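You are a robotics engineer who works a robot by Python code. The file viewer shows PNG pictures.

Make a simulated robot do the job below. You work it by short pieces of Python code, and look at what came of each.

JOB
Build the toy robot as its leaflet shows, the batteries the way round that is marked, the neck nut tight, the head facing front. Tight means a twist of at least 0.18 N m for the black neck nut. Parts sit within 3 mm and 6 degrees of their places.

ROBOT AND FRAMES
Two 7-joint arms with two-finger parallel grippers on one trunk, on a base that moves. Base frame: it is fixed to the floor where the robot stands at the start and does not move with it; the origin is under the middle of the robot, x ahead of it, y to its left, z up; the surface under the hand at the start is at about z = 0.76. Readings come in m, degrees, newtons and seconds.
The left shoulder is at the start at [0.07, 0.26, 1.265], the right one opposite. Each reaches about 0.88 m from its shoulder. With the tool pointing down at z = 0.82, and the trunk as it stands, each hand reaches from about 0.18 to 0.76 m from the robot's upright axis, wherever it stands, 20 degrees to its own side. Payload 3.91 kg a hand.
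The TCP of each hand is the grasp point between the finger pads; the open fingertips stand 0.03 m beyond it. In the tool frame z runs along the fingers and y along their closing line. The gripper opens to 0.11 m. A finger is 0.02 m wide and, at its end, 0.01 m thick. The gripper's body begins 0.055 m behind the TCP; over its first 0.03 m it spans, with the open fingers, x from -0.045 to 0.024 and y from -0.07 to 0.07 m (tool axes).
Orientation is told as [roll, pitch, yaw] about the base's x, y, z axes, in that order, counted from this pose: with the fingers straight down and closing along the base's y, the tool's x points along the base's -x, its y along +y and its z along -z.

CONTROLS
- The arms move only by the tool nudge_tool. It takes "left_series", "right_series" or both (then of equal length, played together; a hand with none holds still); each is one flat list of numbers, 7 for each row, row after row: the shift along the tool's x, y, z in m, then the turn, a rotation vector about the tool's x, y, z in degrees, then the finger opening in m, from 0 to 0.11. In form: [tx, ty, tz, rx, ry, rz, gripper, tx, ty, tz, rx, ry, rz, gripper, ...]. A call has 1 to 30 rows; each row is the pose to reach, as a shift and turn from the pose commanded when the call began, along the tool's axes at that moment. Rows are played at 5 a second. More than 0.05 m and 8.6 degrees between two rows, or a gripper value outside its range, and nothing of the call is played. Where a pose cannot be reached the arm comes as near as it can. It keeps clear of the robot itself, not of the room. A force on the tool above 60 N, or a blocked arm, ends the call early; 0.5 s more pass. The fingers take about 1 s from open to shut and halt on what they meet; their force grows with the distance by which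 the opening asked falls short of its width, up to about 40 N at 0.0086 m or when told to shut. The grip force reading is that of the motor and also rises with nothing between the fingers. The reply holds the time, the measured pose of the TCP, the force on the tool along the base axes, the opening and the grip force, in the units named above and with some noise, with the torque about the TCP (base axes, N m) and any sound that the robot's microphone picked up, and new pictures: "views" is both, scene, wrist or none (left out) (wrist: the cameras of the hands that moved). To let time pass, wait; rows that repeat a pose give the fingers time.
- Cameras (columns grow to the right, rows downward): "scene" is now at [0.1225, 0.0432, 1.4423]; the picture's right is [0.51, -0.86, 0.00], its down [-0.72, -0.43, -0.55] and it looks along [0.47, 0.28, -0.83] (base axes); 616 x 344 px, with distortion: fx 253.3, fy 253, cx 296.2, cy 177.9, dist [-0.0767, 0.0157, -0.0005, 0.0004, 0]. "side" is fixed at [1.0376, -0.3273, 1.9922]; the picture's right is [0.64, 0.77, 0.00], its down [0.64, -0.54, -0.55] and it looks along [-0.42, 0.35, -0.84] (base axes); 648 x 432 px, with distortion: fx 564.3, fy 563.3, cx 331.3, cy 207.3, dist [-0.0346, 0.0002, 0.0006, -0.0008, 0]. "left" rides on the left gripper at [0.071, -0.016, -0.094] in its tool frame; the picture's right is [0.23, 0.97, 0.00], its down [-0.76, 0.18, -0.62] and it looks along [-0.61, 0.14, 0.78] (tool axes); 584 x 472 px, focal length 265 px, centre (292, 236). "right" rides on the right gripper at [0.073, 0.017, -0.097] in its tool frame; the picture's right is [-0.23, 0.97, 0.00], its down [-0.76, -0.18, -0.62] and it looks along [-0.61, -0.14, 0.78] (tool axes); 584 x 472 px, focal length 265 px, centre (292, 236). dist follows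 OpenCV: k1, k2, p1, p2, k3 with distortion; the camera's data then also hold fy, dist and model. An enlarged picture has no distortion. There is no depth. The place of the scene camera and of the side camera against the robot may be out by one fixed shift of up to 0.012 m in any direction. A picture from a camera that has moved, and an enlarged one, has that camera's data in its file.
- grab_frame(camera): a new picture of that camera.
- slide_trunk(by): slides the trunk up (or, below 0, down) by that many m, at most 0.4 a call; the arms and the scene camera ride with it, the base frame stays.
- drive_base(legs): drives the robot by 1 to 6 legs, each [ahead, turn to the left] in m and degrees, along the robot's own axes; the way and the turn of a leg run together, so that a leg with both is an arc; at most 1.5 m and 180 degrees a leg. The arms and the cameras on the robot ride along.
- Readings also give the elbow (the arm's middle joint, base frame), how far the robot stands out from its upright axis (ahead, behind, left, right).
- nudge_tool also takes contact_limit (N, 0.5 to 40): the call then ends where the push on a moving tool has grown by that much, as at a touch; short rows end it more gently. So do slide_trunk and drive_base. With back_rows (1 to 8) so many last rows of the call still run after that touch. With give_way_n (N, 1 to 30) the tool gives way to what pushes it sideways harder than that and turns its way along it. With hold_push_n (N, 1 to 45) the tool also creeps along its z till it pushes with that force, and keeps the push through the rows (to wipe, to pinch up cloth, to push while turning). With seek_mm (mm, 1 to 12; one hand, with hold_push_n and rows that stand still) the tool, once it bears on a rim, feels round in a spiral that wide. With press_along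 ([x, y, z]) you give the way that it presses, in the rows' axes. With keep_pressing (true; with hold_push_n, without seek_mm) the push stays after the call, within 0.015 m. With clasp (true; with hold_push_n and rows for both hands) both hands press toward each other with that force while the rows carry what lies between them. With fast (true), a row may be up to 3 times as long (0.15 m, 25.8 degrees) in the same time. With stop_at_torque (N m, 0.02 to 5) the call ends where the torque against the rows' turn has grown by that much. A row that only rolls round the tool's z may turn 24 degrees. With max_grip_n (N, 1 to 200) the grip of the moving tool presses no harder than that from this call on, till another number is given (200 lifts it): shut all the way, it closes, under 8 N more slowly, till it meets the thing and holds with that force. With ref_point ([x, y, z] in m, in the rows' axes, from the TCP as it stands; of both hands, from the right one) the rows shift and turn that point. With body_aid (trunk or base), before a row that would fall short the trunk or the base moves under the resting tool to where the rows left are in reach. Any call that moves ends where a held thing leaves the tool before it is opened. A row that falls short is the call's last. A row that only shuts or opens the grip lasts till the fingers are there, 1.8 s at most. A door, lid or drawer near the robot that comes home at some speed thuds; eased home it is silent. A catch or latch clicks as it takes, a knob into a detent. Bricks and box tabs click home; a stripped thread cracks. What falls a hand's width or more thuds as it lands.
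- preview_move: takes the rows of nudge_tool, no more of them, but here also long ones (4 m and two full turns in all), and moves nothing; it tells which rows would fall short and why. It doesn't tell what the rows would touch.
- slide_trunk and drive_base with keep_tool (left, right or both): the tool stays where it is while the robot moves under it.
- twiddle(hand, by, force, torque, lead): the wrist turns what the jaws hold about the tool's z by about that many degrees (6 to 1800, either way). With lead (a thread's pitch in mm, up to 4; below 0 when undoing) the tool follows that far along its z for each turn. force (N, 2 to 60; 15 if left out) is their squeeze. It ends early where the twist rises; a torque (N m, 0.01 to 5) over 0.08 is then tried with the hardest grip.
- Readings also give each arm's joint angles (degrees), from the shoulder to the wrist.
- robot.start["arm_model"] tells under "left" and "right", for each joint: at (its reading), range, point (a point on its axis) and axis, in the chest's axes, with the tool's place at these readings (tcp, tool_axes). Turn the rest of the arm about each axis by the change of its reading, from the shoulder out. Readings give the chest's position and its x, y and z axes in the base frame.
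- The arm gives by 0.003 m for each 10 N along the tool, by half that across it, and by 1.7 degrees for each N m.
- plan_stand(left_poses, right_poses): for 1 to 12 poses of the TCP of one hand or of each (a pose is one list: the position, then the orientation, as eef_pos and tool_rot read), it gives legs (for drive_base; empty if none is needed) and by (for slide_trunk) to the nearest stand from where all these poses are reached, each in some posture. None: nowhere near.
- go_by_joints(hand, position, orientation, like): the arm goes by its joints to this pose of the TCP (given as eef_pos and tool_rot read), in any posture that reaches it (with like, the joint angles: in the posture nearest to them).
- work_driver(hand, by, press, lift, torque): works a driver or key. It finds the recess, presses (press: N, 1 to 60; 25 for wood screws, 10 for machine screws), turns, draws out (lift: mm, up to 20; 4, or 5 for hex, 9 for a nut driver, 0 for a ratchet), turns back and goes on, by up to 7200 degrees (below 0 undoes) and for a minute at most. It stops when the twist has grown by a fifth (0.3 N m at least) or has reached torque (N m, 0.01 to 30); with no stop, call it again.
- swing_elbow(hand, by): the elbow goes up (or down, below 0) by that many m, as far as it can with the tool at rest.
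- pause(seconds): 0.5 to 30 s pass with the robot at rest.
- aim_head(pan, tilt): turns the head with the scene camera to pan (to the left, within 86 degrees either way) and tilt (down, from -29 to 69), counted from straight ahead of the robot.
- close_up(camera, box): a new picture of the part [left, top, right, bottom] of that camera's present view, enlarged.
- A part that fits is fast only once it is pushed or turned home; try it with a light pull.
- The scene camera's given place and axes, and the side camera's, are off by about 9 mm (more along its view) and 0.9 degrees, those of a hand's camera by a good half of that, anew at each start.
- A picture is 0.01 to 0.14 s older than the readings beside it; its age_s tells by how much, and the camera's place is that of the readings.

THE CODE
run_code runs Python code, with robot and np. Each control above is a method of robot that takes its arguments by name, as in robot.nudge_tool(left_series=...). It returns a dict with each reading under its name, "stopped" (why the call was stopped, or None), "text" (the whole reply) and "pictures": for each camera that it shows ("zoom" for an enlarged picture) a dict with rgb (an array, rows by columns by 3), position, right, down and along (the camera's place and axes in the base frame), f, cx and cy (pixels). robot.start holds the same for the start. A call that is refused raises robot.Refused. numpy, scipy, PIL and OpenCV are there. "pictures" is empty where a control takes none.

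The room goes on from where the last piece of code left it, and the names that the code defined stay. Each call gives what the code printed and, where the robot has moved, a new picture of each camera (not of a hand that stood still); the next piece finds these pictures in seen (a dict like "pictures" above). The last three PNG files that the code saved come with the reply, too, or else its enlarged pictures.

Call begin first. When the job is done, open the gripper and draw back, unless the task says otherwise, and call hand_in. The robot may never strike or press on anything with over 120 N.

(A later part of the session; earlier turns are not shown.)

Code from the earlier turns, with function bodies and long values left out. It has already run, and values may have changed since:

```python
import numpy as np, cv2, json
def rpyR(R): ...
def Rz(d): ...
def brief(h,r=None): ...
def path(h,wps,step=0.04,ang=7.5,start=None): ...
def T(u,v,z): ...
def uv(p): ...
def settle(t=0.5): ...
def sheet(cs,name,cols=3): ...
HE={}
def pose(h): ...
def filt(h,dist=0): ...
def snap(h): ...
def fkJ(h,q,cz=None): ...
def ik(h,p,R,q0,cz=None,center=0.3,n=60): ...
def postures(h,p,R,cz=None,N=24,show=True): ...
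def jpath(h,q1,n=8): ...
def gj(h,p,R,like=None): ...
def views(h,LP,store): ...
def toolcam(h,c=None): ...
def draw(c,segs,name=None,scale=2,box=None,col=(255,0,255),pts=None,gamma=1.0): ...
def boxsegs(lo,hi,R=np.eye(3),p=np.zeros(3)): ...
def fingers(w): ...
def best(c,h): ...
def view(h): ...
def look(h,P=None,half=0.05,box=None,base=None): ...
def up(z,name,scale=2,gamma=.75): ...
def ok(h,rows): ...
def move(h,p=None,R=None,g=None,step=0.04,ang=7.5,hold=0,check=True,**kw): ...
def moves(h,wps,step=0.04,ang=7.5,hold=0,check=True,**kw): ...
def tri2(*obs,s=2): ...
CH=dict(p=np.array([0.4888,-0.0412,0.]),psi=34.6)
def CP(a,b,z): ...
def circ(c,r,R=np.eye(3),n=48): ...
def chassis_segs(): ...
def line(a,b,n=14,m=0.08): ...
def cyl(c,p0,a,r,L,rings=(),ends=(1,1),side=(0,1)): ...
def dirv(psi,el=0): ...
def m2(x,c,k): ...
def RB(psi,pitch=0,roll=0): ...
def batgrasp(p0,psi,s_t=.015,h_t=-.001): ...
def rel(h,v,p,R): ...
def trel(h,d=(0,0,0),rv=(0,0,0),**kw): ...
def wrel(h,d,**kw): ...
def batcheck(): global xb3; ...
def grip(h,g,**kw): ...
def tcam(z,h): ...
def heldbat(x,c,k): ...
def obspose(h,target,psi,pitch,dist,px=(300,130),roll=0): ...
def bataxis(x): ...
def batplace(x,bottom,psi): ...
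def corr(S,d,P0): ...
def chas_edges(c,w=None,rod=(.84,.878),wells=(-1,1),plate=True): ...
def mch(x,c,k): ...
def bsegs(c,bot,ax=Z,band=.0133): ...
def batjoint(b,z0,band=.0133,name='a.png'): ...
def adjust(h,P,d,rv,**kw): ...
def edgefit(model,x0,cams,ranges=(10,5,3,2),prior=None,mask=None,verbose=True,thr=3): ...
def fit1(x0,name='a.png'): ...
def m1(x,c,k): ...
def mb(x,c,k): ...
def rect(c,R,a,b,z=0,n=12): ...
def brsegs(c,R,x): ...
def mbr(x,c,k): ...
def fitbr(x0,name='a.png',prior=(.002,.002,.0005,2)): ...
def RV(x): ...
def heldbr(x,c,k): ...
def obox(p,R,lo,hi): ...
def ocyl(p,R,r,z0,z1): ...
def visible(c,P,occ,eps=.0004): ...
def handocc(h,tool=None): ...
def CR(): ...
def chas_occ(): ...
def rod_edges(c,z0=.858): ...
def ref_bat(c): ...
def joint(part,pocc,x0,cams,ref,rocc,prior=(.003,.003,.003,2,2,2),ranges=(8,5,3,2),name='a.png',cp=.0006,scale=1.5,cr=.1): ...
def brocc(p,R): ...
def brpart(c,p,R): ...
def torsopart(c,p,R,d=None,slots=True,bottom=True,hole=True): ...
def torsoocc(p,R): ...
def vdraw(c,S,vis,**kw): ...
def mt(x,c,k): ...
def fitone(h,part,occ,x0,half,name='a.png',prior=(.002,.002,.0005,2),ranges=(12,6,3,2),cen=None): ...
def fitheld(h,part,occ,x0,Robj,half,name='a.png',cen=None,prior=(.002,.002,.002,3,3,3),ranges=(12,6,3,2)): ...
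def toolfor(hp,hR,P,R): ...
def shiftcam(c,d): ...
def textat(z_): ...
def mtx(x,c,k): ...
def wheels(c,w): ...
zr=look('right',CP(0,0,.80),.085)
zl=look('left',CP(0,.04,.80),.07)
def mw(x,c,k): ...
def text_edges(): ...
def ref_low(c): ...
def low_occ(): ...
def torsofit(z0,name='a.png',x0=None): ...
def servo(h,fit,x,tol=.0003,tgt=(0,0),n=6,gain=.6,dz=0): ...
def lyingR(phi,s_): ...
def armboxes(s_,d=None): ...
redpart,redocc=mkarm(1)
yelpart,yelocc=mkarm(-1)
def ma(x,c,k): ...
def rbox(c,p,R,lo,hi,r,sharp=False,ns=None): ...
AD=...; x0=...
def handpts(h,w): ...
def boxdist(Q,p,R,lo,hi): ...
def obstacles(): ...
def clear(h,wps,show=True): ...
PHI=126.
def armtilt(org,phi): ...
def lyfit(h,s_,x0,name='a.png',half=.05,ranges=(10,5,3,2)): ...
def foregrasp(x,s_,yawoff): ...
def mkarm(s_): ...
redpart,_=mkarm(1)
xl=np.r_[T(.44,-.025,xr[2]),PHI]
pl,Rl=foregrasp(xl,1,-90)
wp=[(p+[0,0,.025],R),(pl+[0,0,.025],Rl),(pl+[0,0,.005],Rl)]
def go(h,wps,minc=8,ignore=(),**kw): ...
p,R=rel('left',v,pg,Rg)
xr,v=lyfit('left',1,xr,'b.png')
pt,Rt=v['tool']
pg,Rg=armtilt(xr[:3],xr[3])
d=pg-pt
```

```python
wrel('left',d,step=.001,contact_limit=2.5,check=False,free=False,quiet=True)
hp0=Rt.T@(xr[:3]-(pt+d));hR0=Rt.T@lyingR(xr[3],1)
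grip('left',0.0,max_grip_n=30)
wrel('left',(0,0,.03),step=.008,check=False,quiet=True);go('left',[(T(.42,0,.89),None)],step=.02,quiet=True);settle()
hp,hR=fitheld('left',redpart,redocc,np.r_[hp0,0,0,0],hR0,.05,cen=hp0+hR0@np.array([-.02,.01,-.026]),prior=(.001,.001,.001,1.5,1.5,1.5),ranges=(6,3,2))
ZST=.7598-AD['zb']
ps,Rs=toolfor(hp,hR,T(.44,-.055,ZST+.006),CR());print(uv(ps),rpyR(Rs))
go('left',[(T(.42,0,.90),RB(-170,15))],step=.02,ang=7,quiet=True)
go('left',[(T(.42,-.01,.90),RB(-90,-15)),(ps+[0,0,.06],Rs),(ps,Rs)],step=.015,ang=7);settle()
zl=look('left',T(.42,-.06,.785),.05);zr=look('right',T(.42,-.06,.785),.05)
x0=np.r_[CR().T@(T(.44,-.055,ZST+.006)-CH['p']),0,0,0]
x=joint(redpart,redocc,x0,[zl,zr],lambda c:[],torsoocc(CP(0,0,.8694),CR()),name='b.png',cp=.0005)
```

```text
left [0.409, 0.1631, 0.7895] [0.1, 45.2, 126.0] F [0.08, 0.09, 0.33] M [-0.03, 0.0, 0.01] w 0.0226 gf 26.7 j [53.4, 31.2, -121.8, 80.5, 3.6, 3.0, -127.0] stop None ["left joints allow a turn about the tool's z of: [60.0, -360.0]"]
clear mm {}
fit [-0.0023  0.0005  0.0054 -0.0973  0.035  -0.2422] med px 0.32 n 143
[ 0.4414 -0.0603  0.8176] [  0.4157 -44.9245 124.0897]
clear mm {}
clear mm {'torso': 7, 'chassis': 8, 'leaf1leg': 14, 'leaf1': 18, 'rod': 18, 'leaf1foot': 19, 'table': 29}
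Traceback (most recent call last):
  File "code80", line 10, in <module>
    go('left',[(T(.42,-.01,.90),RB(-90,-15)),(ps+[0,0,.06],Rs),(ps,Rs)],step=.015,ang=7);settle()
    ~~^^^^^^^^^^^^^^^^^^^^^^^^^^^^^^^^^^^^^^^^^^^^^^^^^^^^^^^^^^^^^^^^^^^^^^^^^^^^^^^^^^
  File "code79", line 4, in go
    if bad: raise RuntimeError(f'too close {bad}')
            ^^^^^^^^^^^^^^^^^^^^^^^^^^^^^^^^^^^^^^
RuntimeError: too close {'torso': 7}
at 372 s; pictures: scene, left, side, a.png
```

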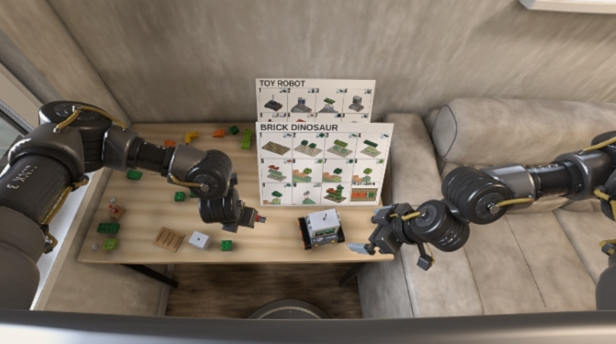

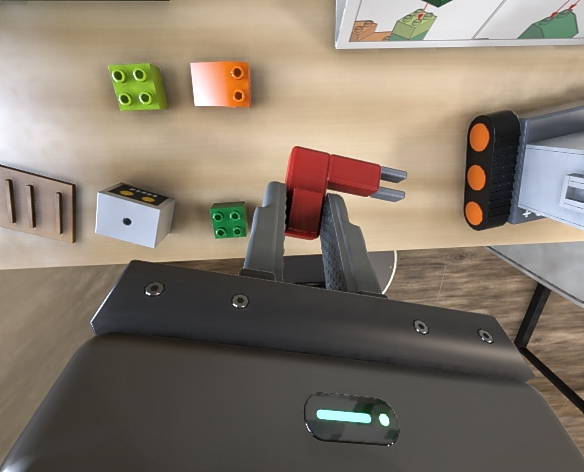

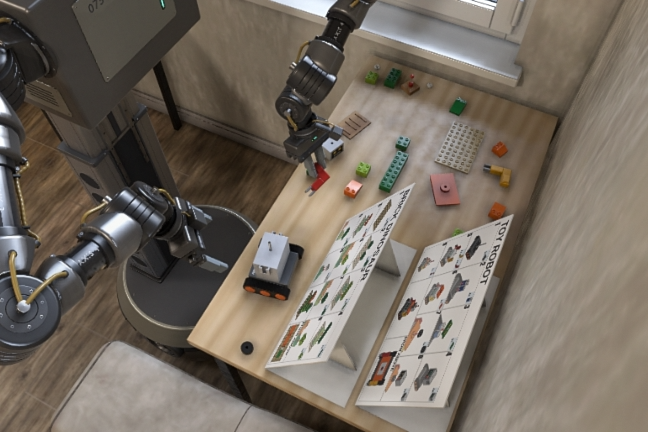

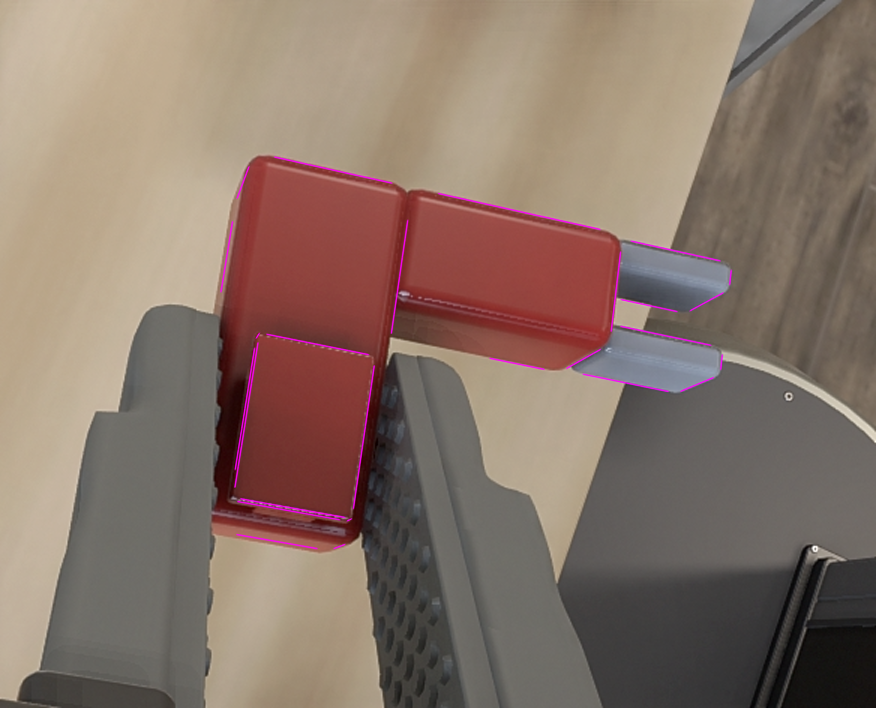

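```python
PS=T(.42,-.055,ZST+.006);RS=CR()@Rz(180)
ps,Rs=toolfor(hp,hR,PS,RS);print(uv(ps),rpyR(Rs))
go('left',[(T(.42,-.01,.90),RB(-90,-15)),(ps+[0,0,.06],Rs),(ps,Rs)],step=.015,ang=7);settle()
zl=look('left',PS+[.015,0,-.025],.05);zr=look('right',PS+[.015,0,-.025],.05)
def freefit(part,occ,P,R,cams,name='a.png',extra=[],prior=(.002,.002,.002,2,2,2),cp=.0005):
    def m(x,c,k): return corr(part(c,x[:3],RV(x[3:6])@R),x[6+3*k:9+3*k],0)
    x0=np.r_[P,0,0,0,np.zeros(3*len(cams))];oc=occ(np.array(P),R)+extra+handocc('left')+handocc('right')
    vis=[visible(c,np.concatenate(m(x0,c,k)),oc,eps=.0002) for k,c in enumerate(cams)]
    x=edgefit(m,x0,cams,ranges=(12,6,3,2),prior=list(prior)+[cp]*3*len(cams),mask=lambda k,q,P:vis[k])
    sheet([vdraw(c,m(x,c,k),vis[k],scale=1.5,gamma=.8) for k,c in enumerate(cams)],name,2);return x[:3],RV(x[3:6])@R
Pa,Ra=freefit(redpart,redocc,PS,RS,[zl,zr],extra=torsoocc(CP(0,0,.8694),CR()))
```

```text
[ 0.4186 -0.0497  0.8176] [  0.4157 -44.9245 -55.9103]
clear mm {'green': 24, 'table': 29}
left [0.4029, 0.1306, 0.8166] [0.1, -44.8, -55.9] F [-0.3, 0.5, 0.7] M [0.04, -0.01, -0.01] w 0.0226 gf 26.1 j [37.3, 35.1, -86.6, 88.1, -22.0, -5.8, 36.4] stop None ["left joints allow a turn about the tool's z of: [230.0, -180.0]"]
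fit [ 0.4043  0.1269  0.815  -0.4506 -0.0625 -0.1517  0.0002 -0.0002  0.0003
 -0.0002  0.0002 -0.0003] med px 0.35 n 273
at 377 s; pictures: scene, left, side, a.png
```

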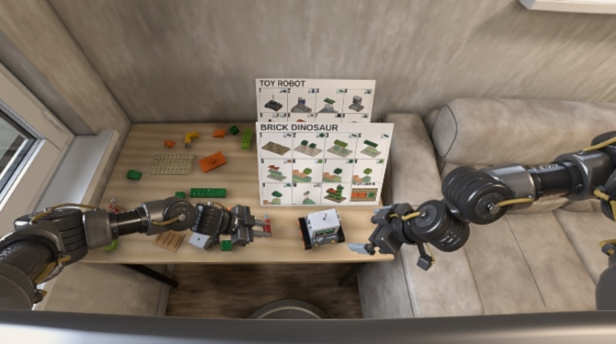

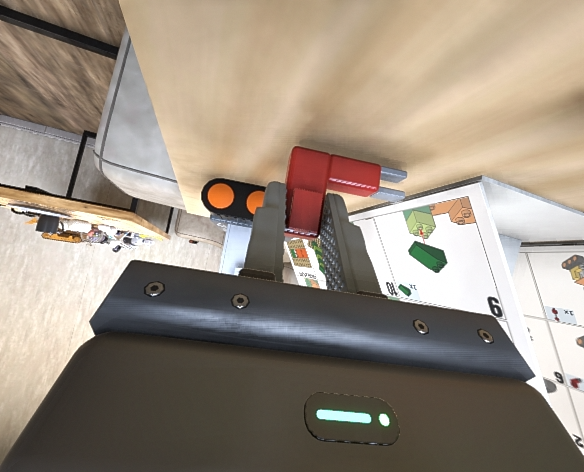

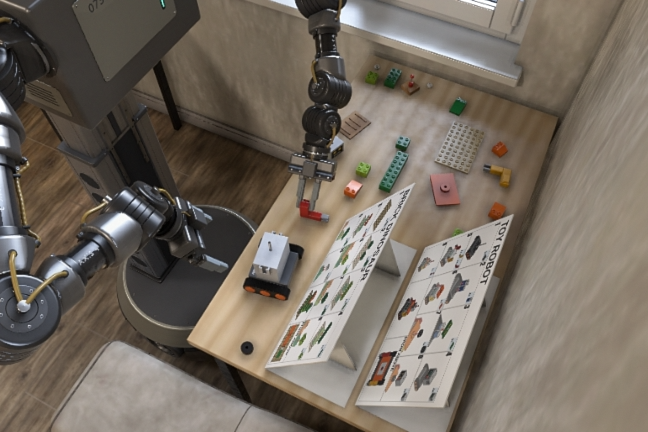

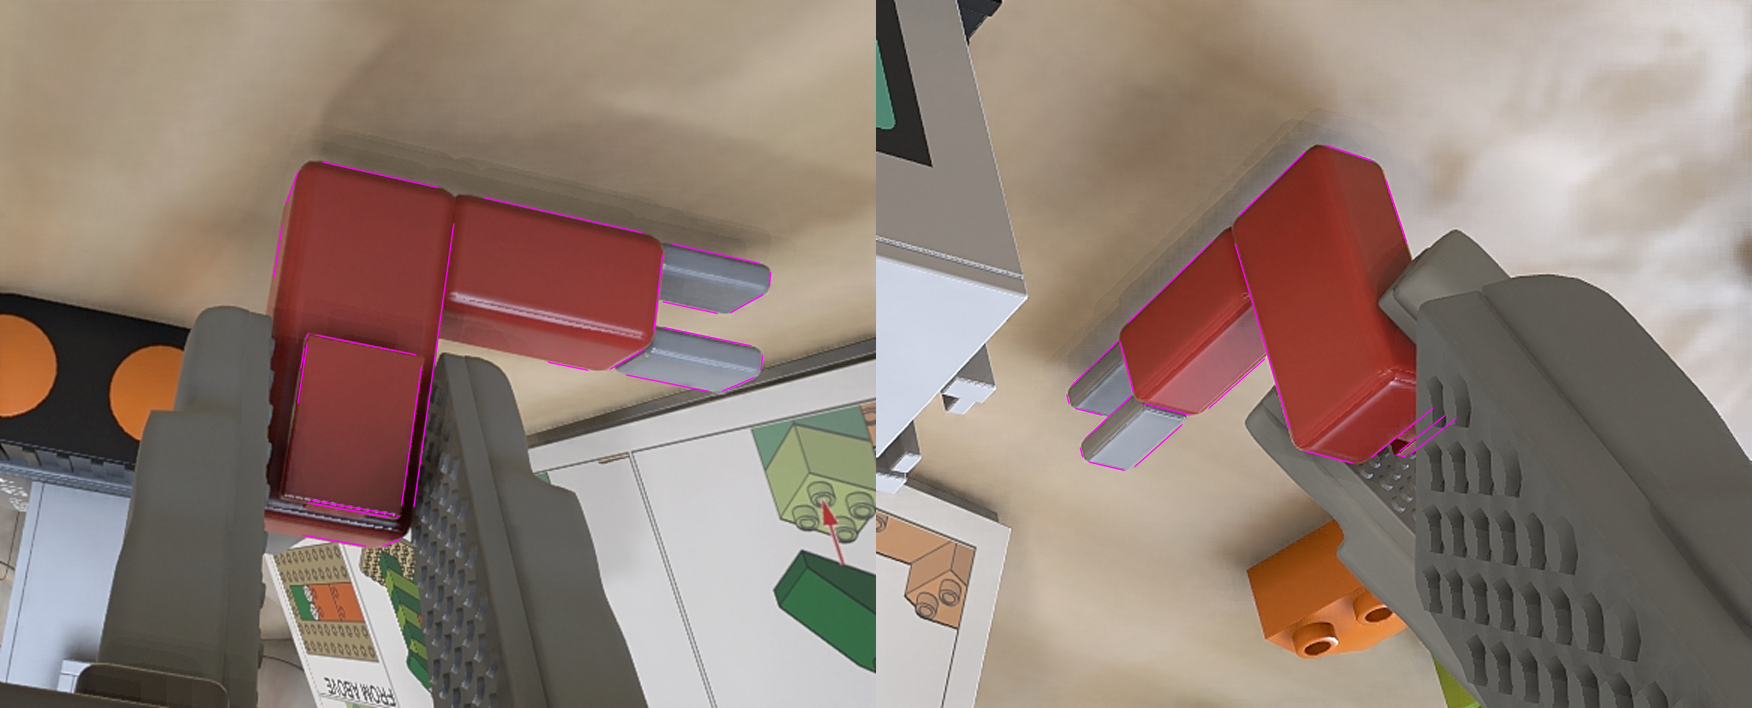

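```python
r=wrel('left',(0,0,-.009),step=.001,contact_limit=2.5,check=False,free=False)
assert r['stopped']
grip('left',.042,quiet=True);settle()
def upgrasp(P,R,s_):
    psi=np.degrees(np.arctan2(R[1,0],R[0,0]));return P+R@np.array([0,s_*.0195,.012]),RB(psi+90*s_)
Pst=np.array([Pa[0],Pa[1],ZST]);pg,Rg=upgrasp(Pst,RS,1);print(rpyR(Rg))
wrel('left',(0,0,.05),step=.008,check=False,quiet=True)
go('left',[(pg+[0,0,.04],Rg)],step=.01,ang=6);settle()
def upfit(h,s_,x0,name='a.png',ranges=(10,5,3,2)):
    part,occ=mkarm(s_)
    return fitone(h,part,occ,np.array(x0),.05,name=name,ranges=ranges,cen=x0[:3]+Rz(x0[3])@np.array([-.02,s_*.01,-.022]))
xs,v=upfit('left',1,np.r_[Pst,CH['psi']+180])
```

```text
left [0.4006, 0.1297, 0.8126] [0.3, -44.9, -56.0] F [-0.8, -0.4, 0.6] M [0.05, -0.07, -0.01] w 0.0226 gf 26.4 j [36.9, 34.8, -86.6, 87.1, -21.6, -5.4, 35.7] stop stopped in row 8 (left hand): the force on the tool changed by as much as was asked; the commanded pose now lies on the row's line, as far along as the tool got ["left joints allow a turn about the tool's z of: [230.0, -180.0]", "stopped in row 8 (left hand): the force on the tool changed by as much as was asked; the commanded pose now lies on the row's line, as far along as the tool got"]
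[  0.    0.  -55.4]
clear mm {}
left [0.4166, 0.1101, 0.8626] [-0.2, 0.0, -55.1] F [-1.0, -0.2, -0.3] M [-0.05, 0.01, -0.01] w 0.042 gf 0.0 j [59.6, 10.6, -97.2, 85.9, -74.3, -28.6, 85.2] stop None ["left joints allow a turn about the tool's z of: [280.0, -90.0]"]
fit [  0.4044   0.1264   0.8107 214.0955] med px 0.41 n 169
 in tool [ 0.019  -0.0002  0.0511] yaw diff -90.67
at 385 s; pictures: scene, left, side, a.png
```

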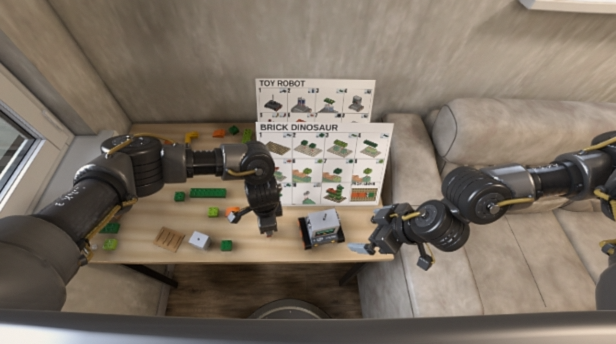

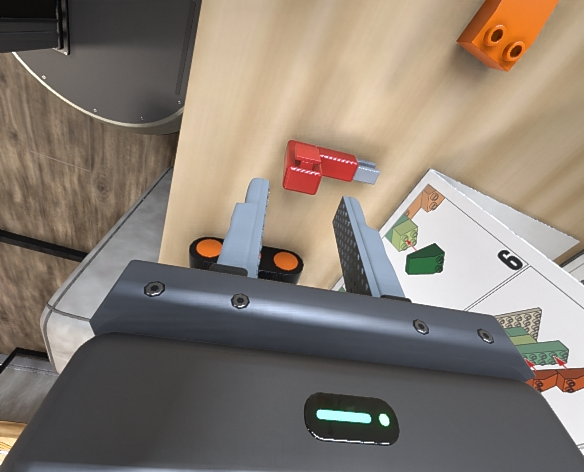

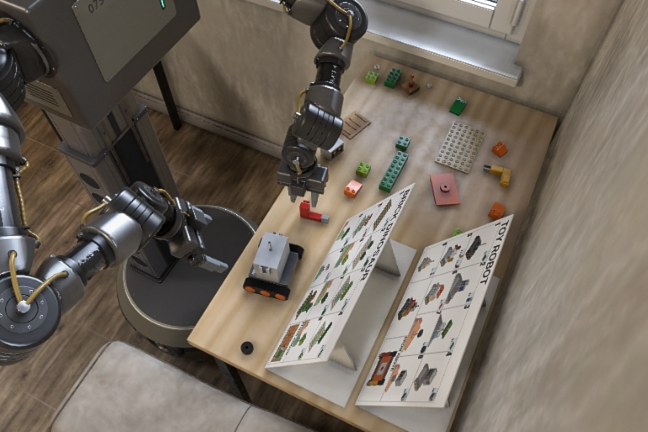

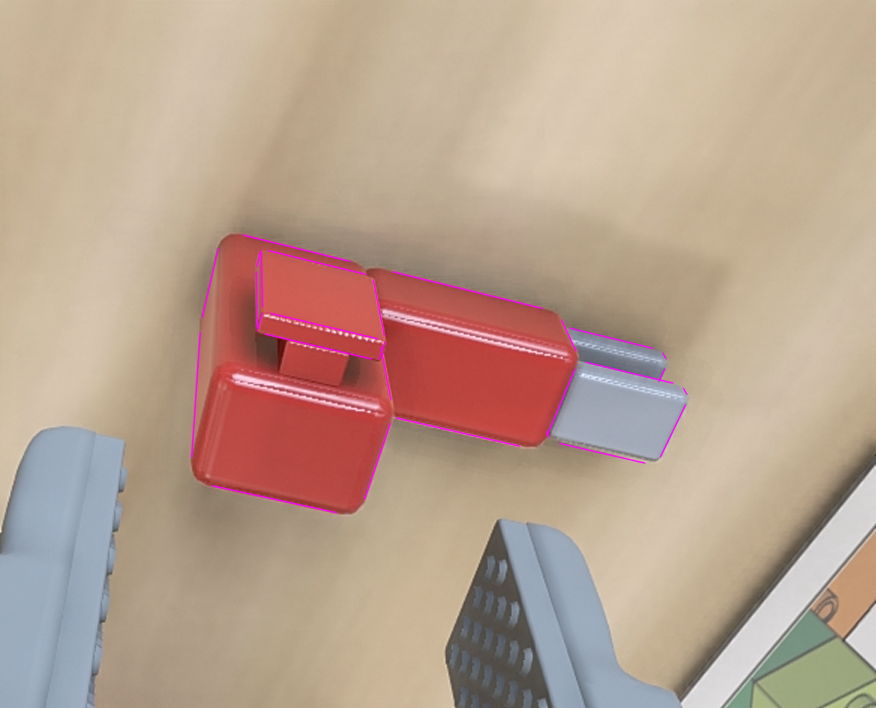

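```python
p,R=rel('left',v,*upgrasp(xs[:3],Rz(xs[3]),1));move('left',p,R,step=.005,contact_limit=3,quiet=True);settle()
xs,v=upfit('left',1,xs);pt,Rt=v['tool'];d=Rt.T@(upgrasp(xs[:3],Rz(xs[3]),1)[0]-pt);print(d)
trel('left',(0,d[1],0),check=False,quiet=True)
hp0=Rt.T@(xs[:3]-pt)-[0,d[1],0];hR0=Rt.T@Rz(xs[3])
grip('left',0.0,max_grip_n=30)
wrel('left',(0,0,.03),step=.008,check=False,quiet=True);go('left',[(T(.42,-.03,.96),None)],step=.02,quiet=True);settle()
hp,hR=fitheld('left',redpart,redocc,np.r_[hp0,0,0,0],hR0,.05,cen=hp0+hR0@np.array([-.02,.01,-.022]),prior=(.001,.001,.001,1,1,1),ranges=(6,3,2),name='b.png')
pO,RO=obspose('right',CP(0,.04,.86),52,-30,.31,px=(300,165));print(uv(pO))
go('right',[(pO,RO)],step=.02,ang=5);settle()
```

```text
fit [  0.4044   0.1266   0.8107 214.0003] med px 0.26 n 158
 in tool [0.0197 0.0001 0.0115] yaw diff -90.21
[ 0.0002  0.     -0.0006]
left [0.4149, 0.1095, 0.822] [0.2, -0.1, -55.7] F [0.02, 0.0, -0.11] M [0.0, 0.02, 0.01] w 0.0229 gf 27.4 j [58.1, 9.1, -102.7, 79.9, -66.2, -28.1, 79.9] stop None ["left joints allow a turn about the tool's z of: [270.0, -110.0]"]
clear mm {}
fit [ 0.0198  0.      0.0111  0.4084  0.1036 -0.115 ] med px 0.2 n 131
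[ 0.3034 -0.2592  0.9947]
clear mm {}
PREVIEW right hand would fall short: row 4, 5 (row 4: joint 3, 4, 7 at its end (1 is at the shoulder); short by 0.007 m and 2.0 degrees; another posture of the arm reaches the last pose; with body_aid the robot looks for a place from which the rows are in reach)
Traceback (most recent call last):
  File "code83", line 10, in <module>
    go('right',[(pO,RO)],step=.02,ang=5);settle()
    ~~^^^^^^^^^^^^^^^^^^^^^^^^^^^^^^^^^^
  File "code79", line 5, in go
    return moves(h,wps,**kw)
  File "code27", line 13, in moves
    if check and not ok(h,rows): raise RuntimeError('not reachable')
                                 ^^^^^^^^^^^^^^^^^^^^^^^^^^^^^^^^^^^
RuntimeError: not reachable
at 393 s; pictures: scene, left, side, a.png, b.png
```

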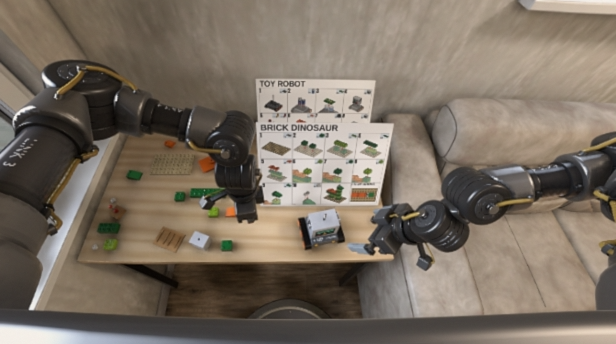

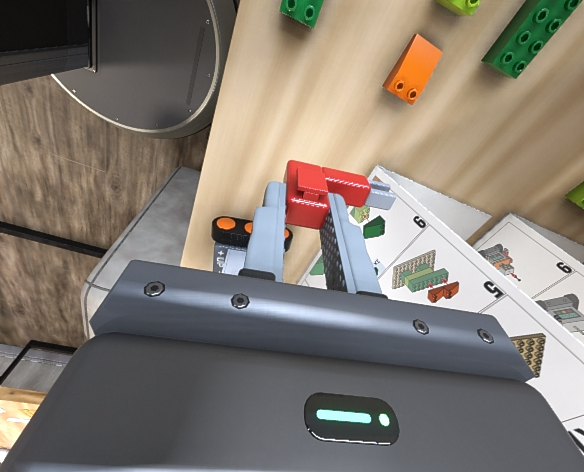

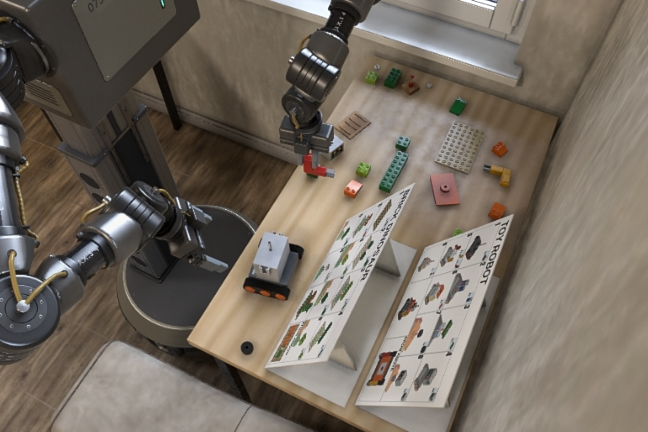

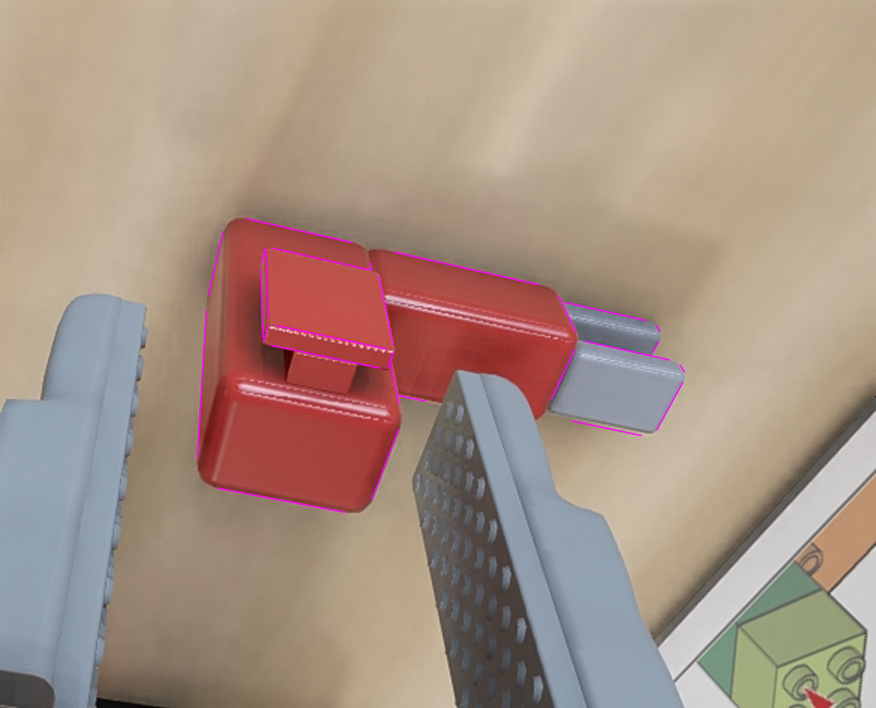

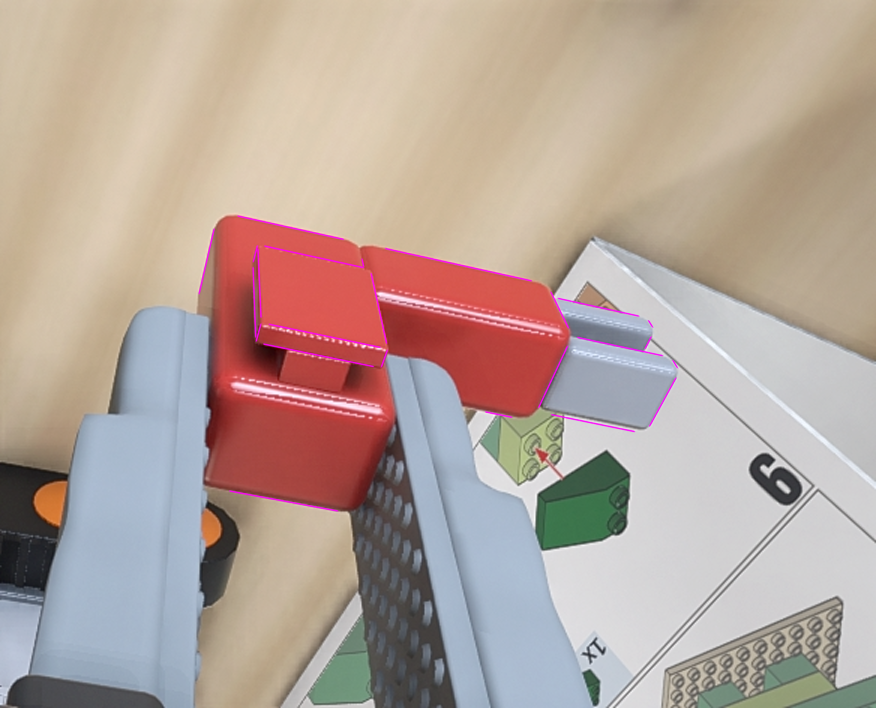

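```python
ZK=.8694
PI=CP(0,.0426,ZK+.0216+.006);pi_,Ri_=toolfor(hp,hR,PI,CR());print(uv(pi_),rpyR(Ri_))
def handdist(pa,Ra,wa,ha,pb,Rb,wb):
    P,_=handpts(ha,wa);Q=P@Ra.T+pa;wo=wb/2
    return min(boxdist(Q,pb,Rb,*b).min() for b in[((-.011,wo,-.055),(.011,wo+.018,.03)),((-.011,-wo-.018,-.055),(.011,-wo,.03)),((-.05,-.07,-.26),(.105,.07,-.055))])
for psi,pt_,ds,px in [(58,-35,.27,(300,140)),(55,-40,.27,(300,140)),(60,-40,.29,(300,130)),(50,-35,.25,(300,140)),(62,-45,.28,(300,130))]:
    p,R=obspose('right',CP(0,.04,.86),psi,pt_,ds,px=px);cam=p+R@HE['right'][0]
    print(psi,pt_,ds,'tcp',CR().T@(p-CH['p']),'cam',CR().T@(cam-CH['p']),ok('right',path('right',[(p,R)])),round(min(handdist(p,R,.11,'right',pi_+[0,0,dz],Ri_,.024) for dz in(-.03,0,.05)),3));clear('right',[(p,R)])
```

```text
[ 0.416  -0.1808  0.9081] [  0.2977  -0.0448 124.6976]
58 -35 0.27 tcp [-0.0847 -0.0011  0.9806] cam [-0.203  -0.0345  1.0217] True -0.005
clear mm {}
55 -40 0.27 tcp [-0.0963 -0.0001  0.972 ] cam [-0.2191 -0.0284  1.0023] True -0.001
clear mm {}
60 -40 0.29 tcp [-0.1028 -0.0144  0.9904] cam [-0.2226 -0.0533  1.0207] True 0.01
clear mm {}
PREVIEW right hand would fall short: row 4 (row 4: joint 3, 7 at its end (1 is at the shoulder); short by 0.013 m and 3.0 degrees; another posture of the arm reaches the last pose; with body_aid the robot looks for a place from which the rows are in reach)
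50 -35 0.25 tcp [-0.074   0.0145  0.9687] cam [-0.1957 -0.0021  1.0097] False -0.012
clear mm {}
62 -45 0.28 tcp [-0.1026 -0.0193  0.975 ] cam [-0.2229 -0.0633  0.9943] True 0.012
clear mm {}
at 393 s; pictures: scene, side
```

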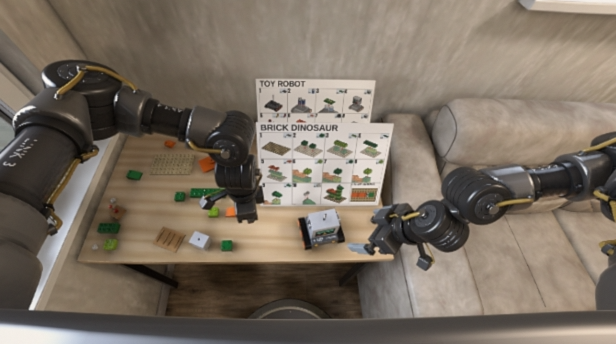

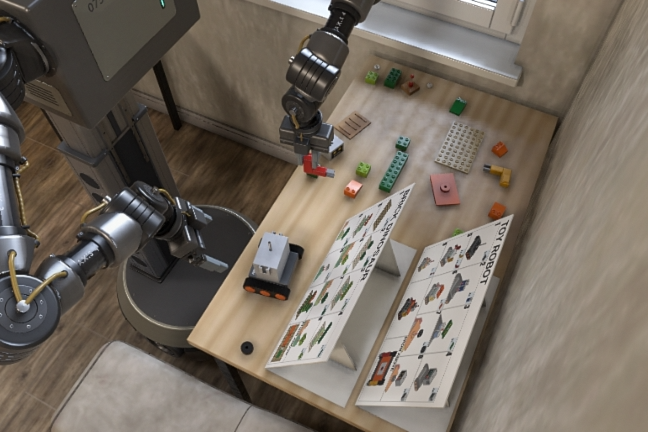

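```python
go('left',[(T(.42,-.03,.96),RB(-145))],quiet=True)
pA,_=toolfor(hp,hR,CP(0,.06,ZK+.065),CR())
go('left',[(T(.42,-.05,.96),Ri_),(pA,Ri_),(toolfor(hp,hR,CP(0,.0465,ZK+.031),CR())[0],Ri_)],step=.015,minc=10);settle()
def rod_occ(): return [ocyl(CP(0,0,0),np.eye(3),.003,.8,.905)]
TOR=dict(p=np.array([0,0,ZK]),R=np.eye(3))
def tor_pose(): return CP(*TOR['p']),CR()@TOR['R']
def ref_torso(c): return torsopart(c,*tor_pose(),hole=False)
def torso_occ(): return torsoocc(*tor_pose())+rod_occ()
def armfit(s_,x0,name='a.png',ranges=(8,5,3,2),cams=('left','right'),extra=[]):
    part,occ=mkarm(s_);C=CP(-.008,s_*.043,ZK+.002)
    return joint(part,occ,x0,[look(h,C,.045) for h in cams],ref_torso,torso_occ()+extra,name=name,ranges=ranges,cp=.0008,prior=(.003,.003,.003,1,1,1))
x=armfit(1,[0,.0465,ZK+.031,0,0,0])
```

```text
clear mm {}
clear mm {'torso': 14}
left [0.4512, 0.0111, 0.9095] [0.1, -0.1, 124.7] F [0.1, -0.1, 0.5] M [0.01, 0.0, 0.01] w 0.0229 gf 27.3 j [80.2, -10.6, -123.0, 84.8, -58.3, -6.8, -71.8] stop None ["left joints allow a turn about the tool's z of: [110.0, -250.0]"]
pose mm [ -0.07  46.73 899.31] deg [-0.21 -0.    0.04] cam [[-0.3, -1.0, -0.3], [-0.0, 0.3, -1.1]]
at 402 s; pictures: scene, left, side, a.png
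```

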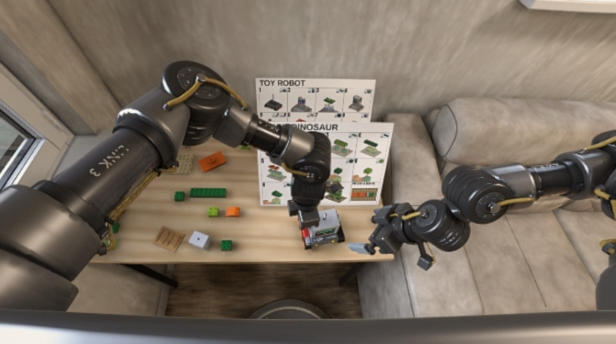

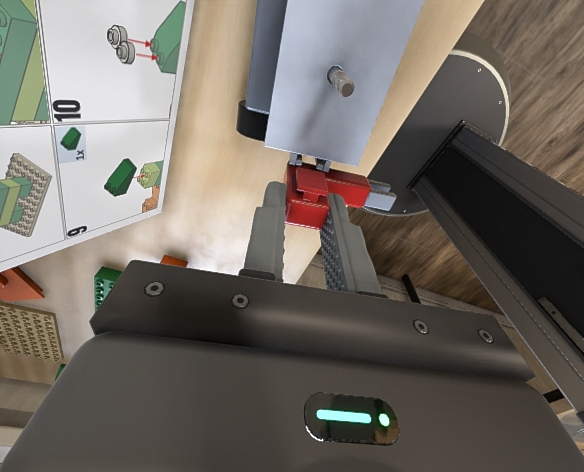

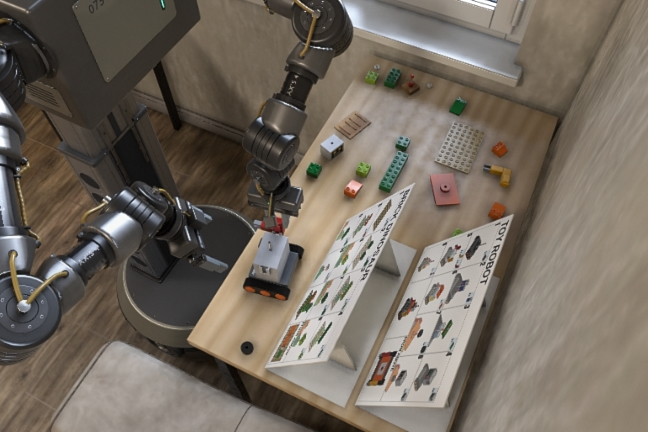

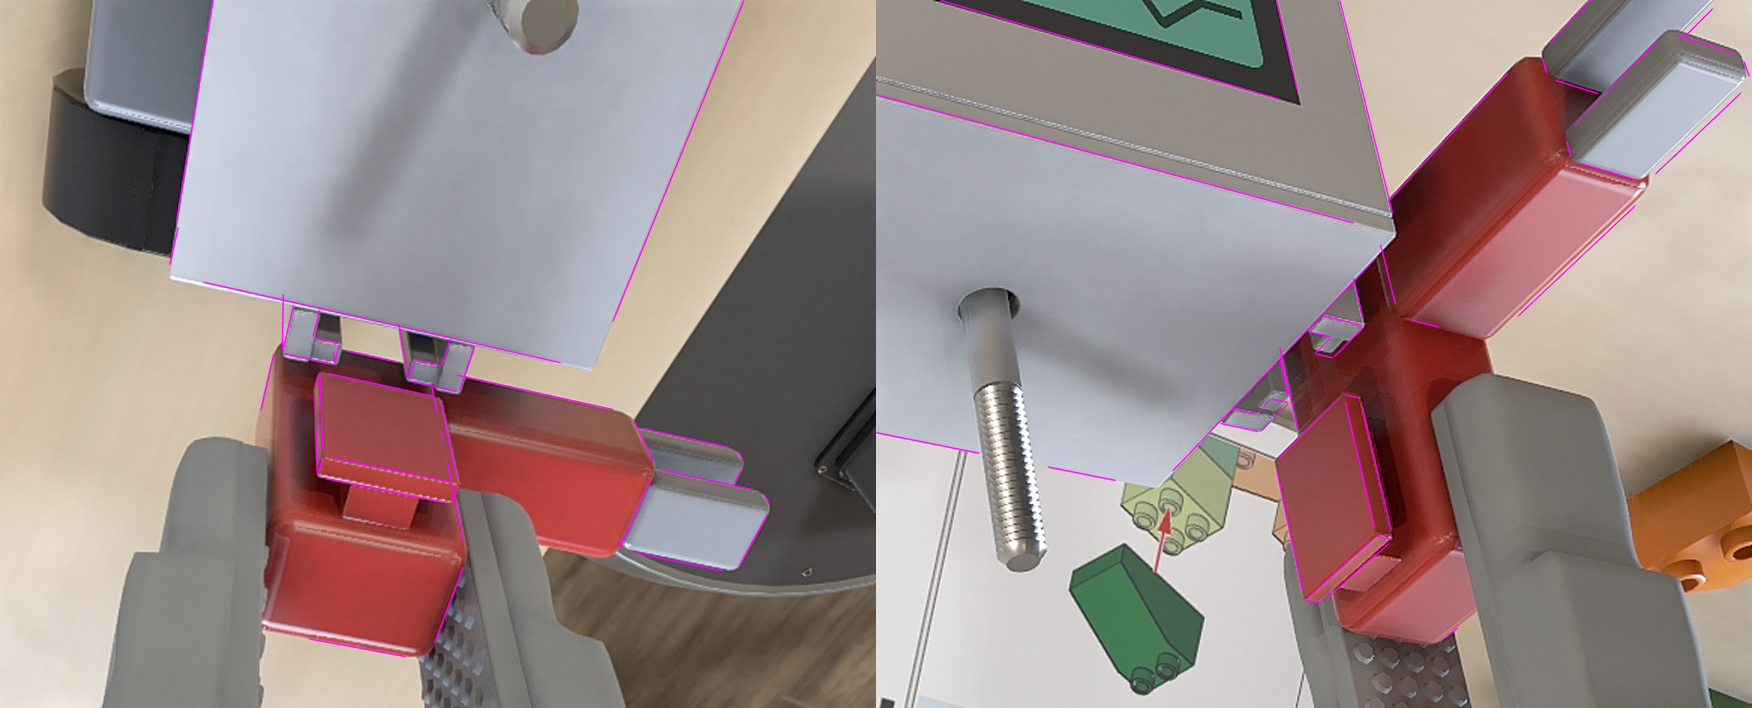

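```python
adjust('left',CP(*x[:3]),(-x[0],.0431-x[1],.8935-x[2]),(0,0,0),step=.002,check=False,quiet=True,contact_limit=2.5,free=False);settle()
x=armfit(1,[0,.0431,.8935,0,0,0],name=None)
x=servo('left',lambda x:armfit(1,x,name=None),x,tgt=(0,.04265))
x=armfit(1,x,ranges=(4,3,2));brief('left')
```

```text
pose mm [  0.46  43.75 893.22] deg [ 0.01 -0.08  0.23] cam [[-0.2, -1.2, -0.1], [-0.1, 0.3, -1.1]]
pose mm [  0.47  43.82 893.21] deg [ 0.03 -0.1   0.22] cam [[-0.1, -1.6, -0.1], [-0.1, 0.4, -1.1]]
pose mm [  2.23  45.31 891.56] deg [-0.77  3.3  -0.03] cam [[-0.1, -0.8, 0.2], [0.0, 0.6, -1.4]]
pose mm [  3.32  46.91 889.89] deg [-1.73  4.44  0.22] cam [[-0.1, -1.7, -0.2], [0.3, -0.9, -0.8]]
pose mm [  3.02  45.47 892.52] deg [-2.73  4.92 -1.48] cam [[0.8, 0.1, -0.6], [0.1, -1.1, -1.4]]
pose mm [  1.3   44.58 895.97] deg [-3.26  3.52 -1.45] cam [[0.7, 1.2, -0.2], [0.6, -1.1, -0.7]]
pose mm [  1.52  43.09 896.53] deg [-3.9   4.11 -2.49] cam [[0.6, 0.4, -0.4], [-0.4, -0.3, 0.5]]
pose mm [  1.71  42.48 897.32] deg [-3.93  4.33 -2.43] cam [[0.5, 0.4, -0.3], [-0.5, -1.0, 0.4]]
left [0.4519, -0.0021, 0.9049] [0.1, -0.5, 124.9] F [-2.22, 3.88, 0.47] M [0.15, 0.1, 0.09] w 0.0229 gf 27.0 j [76.8, -12.0, -119.9, 80.9, -61.8, -8.5, -73.8] stop None []
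at 410 s; pictures: scene, left, side, a.png
```

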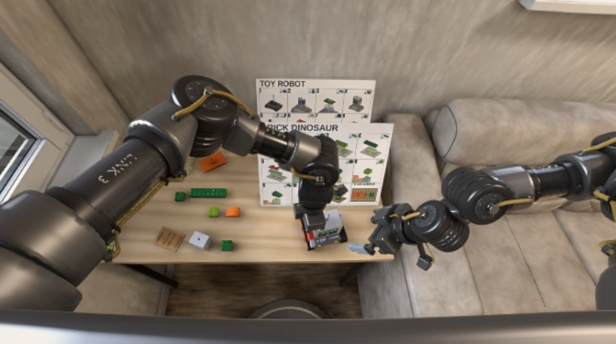

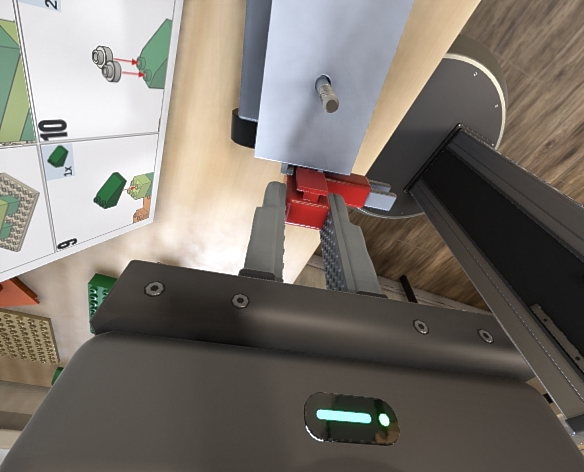

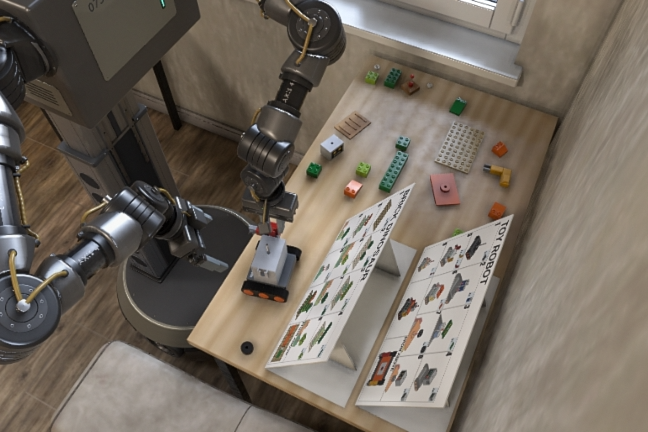

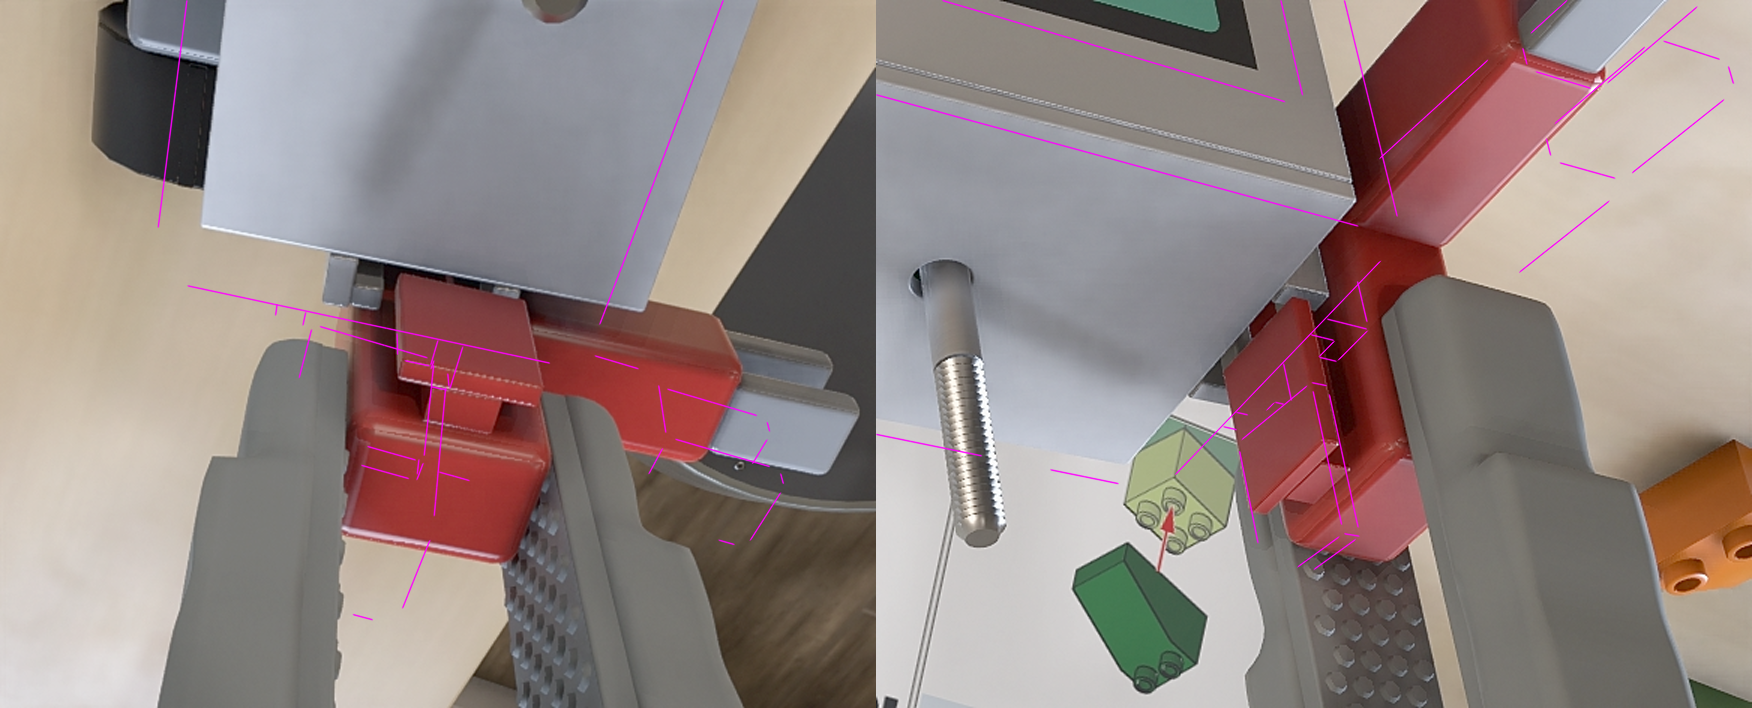

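```python
wrel('left',CR()@np.array([0,.008,.004]),step=.002,check=False,free=False);settle();brief('left')
zl=look('left',CP(0,0,.86),.075);zr=look('right',CP(-.01,0,.845),.08)
up(zl,'a.png',1.5);up(zr,'b.png',1.5);
```

```text
left [0.4485, 0.0018, 0.9085] [0.2, 0.0, 124.9] F [-0.2, 0.1, -0.2] M [-0.01, -0.01, 0.01] w 0.0229 gf 27.5 j [77.3, -10.5, -119.5, 83.5, -61.8, -9.4, -73.1] stop None ["left joints allow a turn about the tool's z of: [110.0, -250.0]"]
left [0.4485, 0.002, 0.9085] [0.2, 0.0, 124.9] F [0.06, 0.17, -0.3] M [0.01, 0.0, 0.0] w 0.0229 gf 27.3 j [77.3, -10.6, -119.5, 83.5, -61.8, -9.4, -73.1] stop None []
at 412 s; pictures: scene, left, side, a.png, b.png
```

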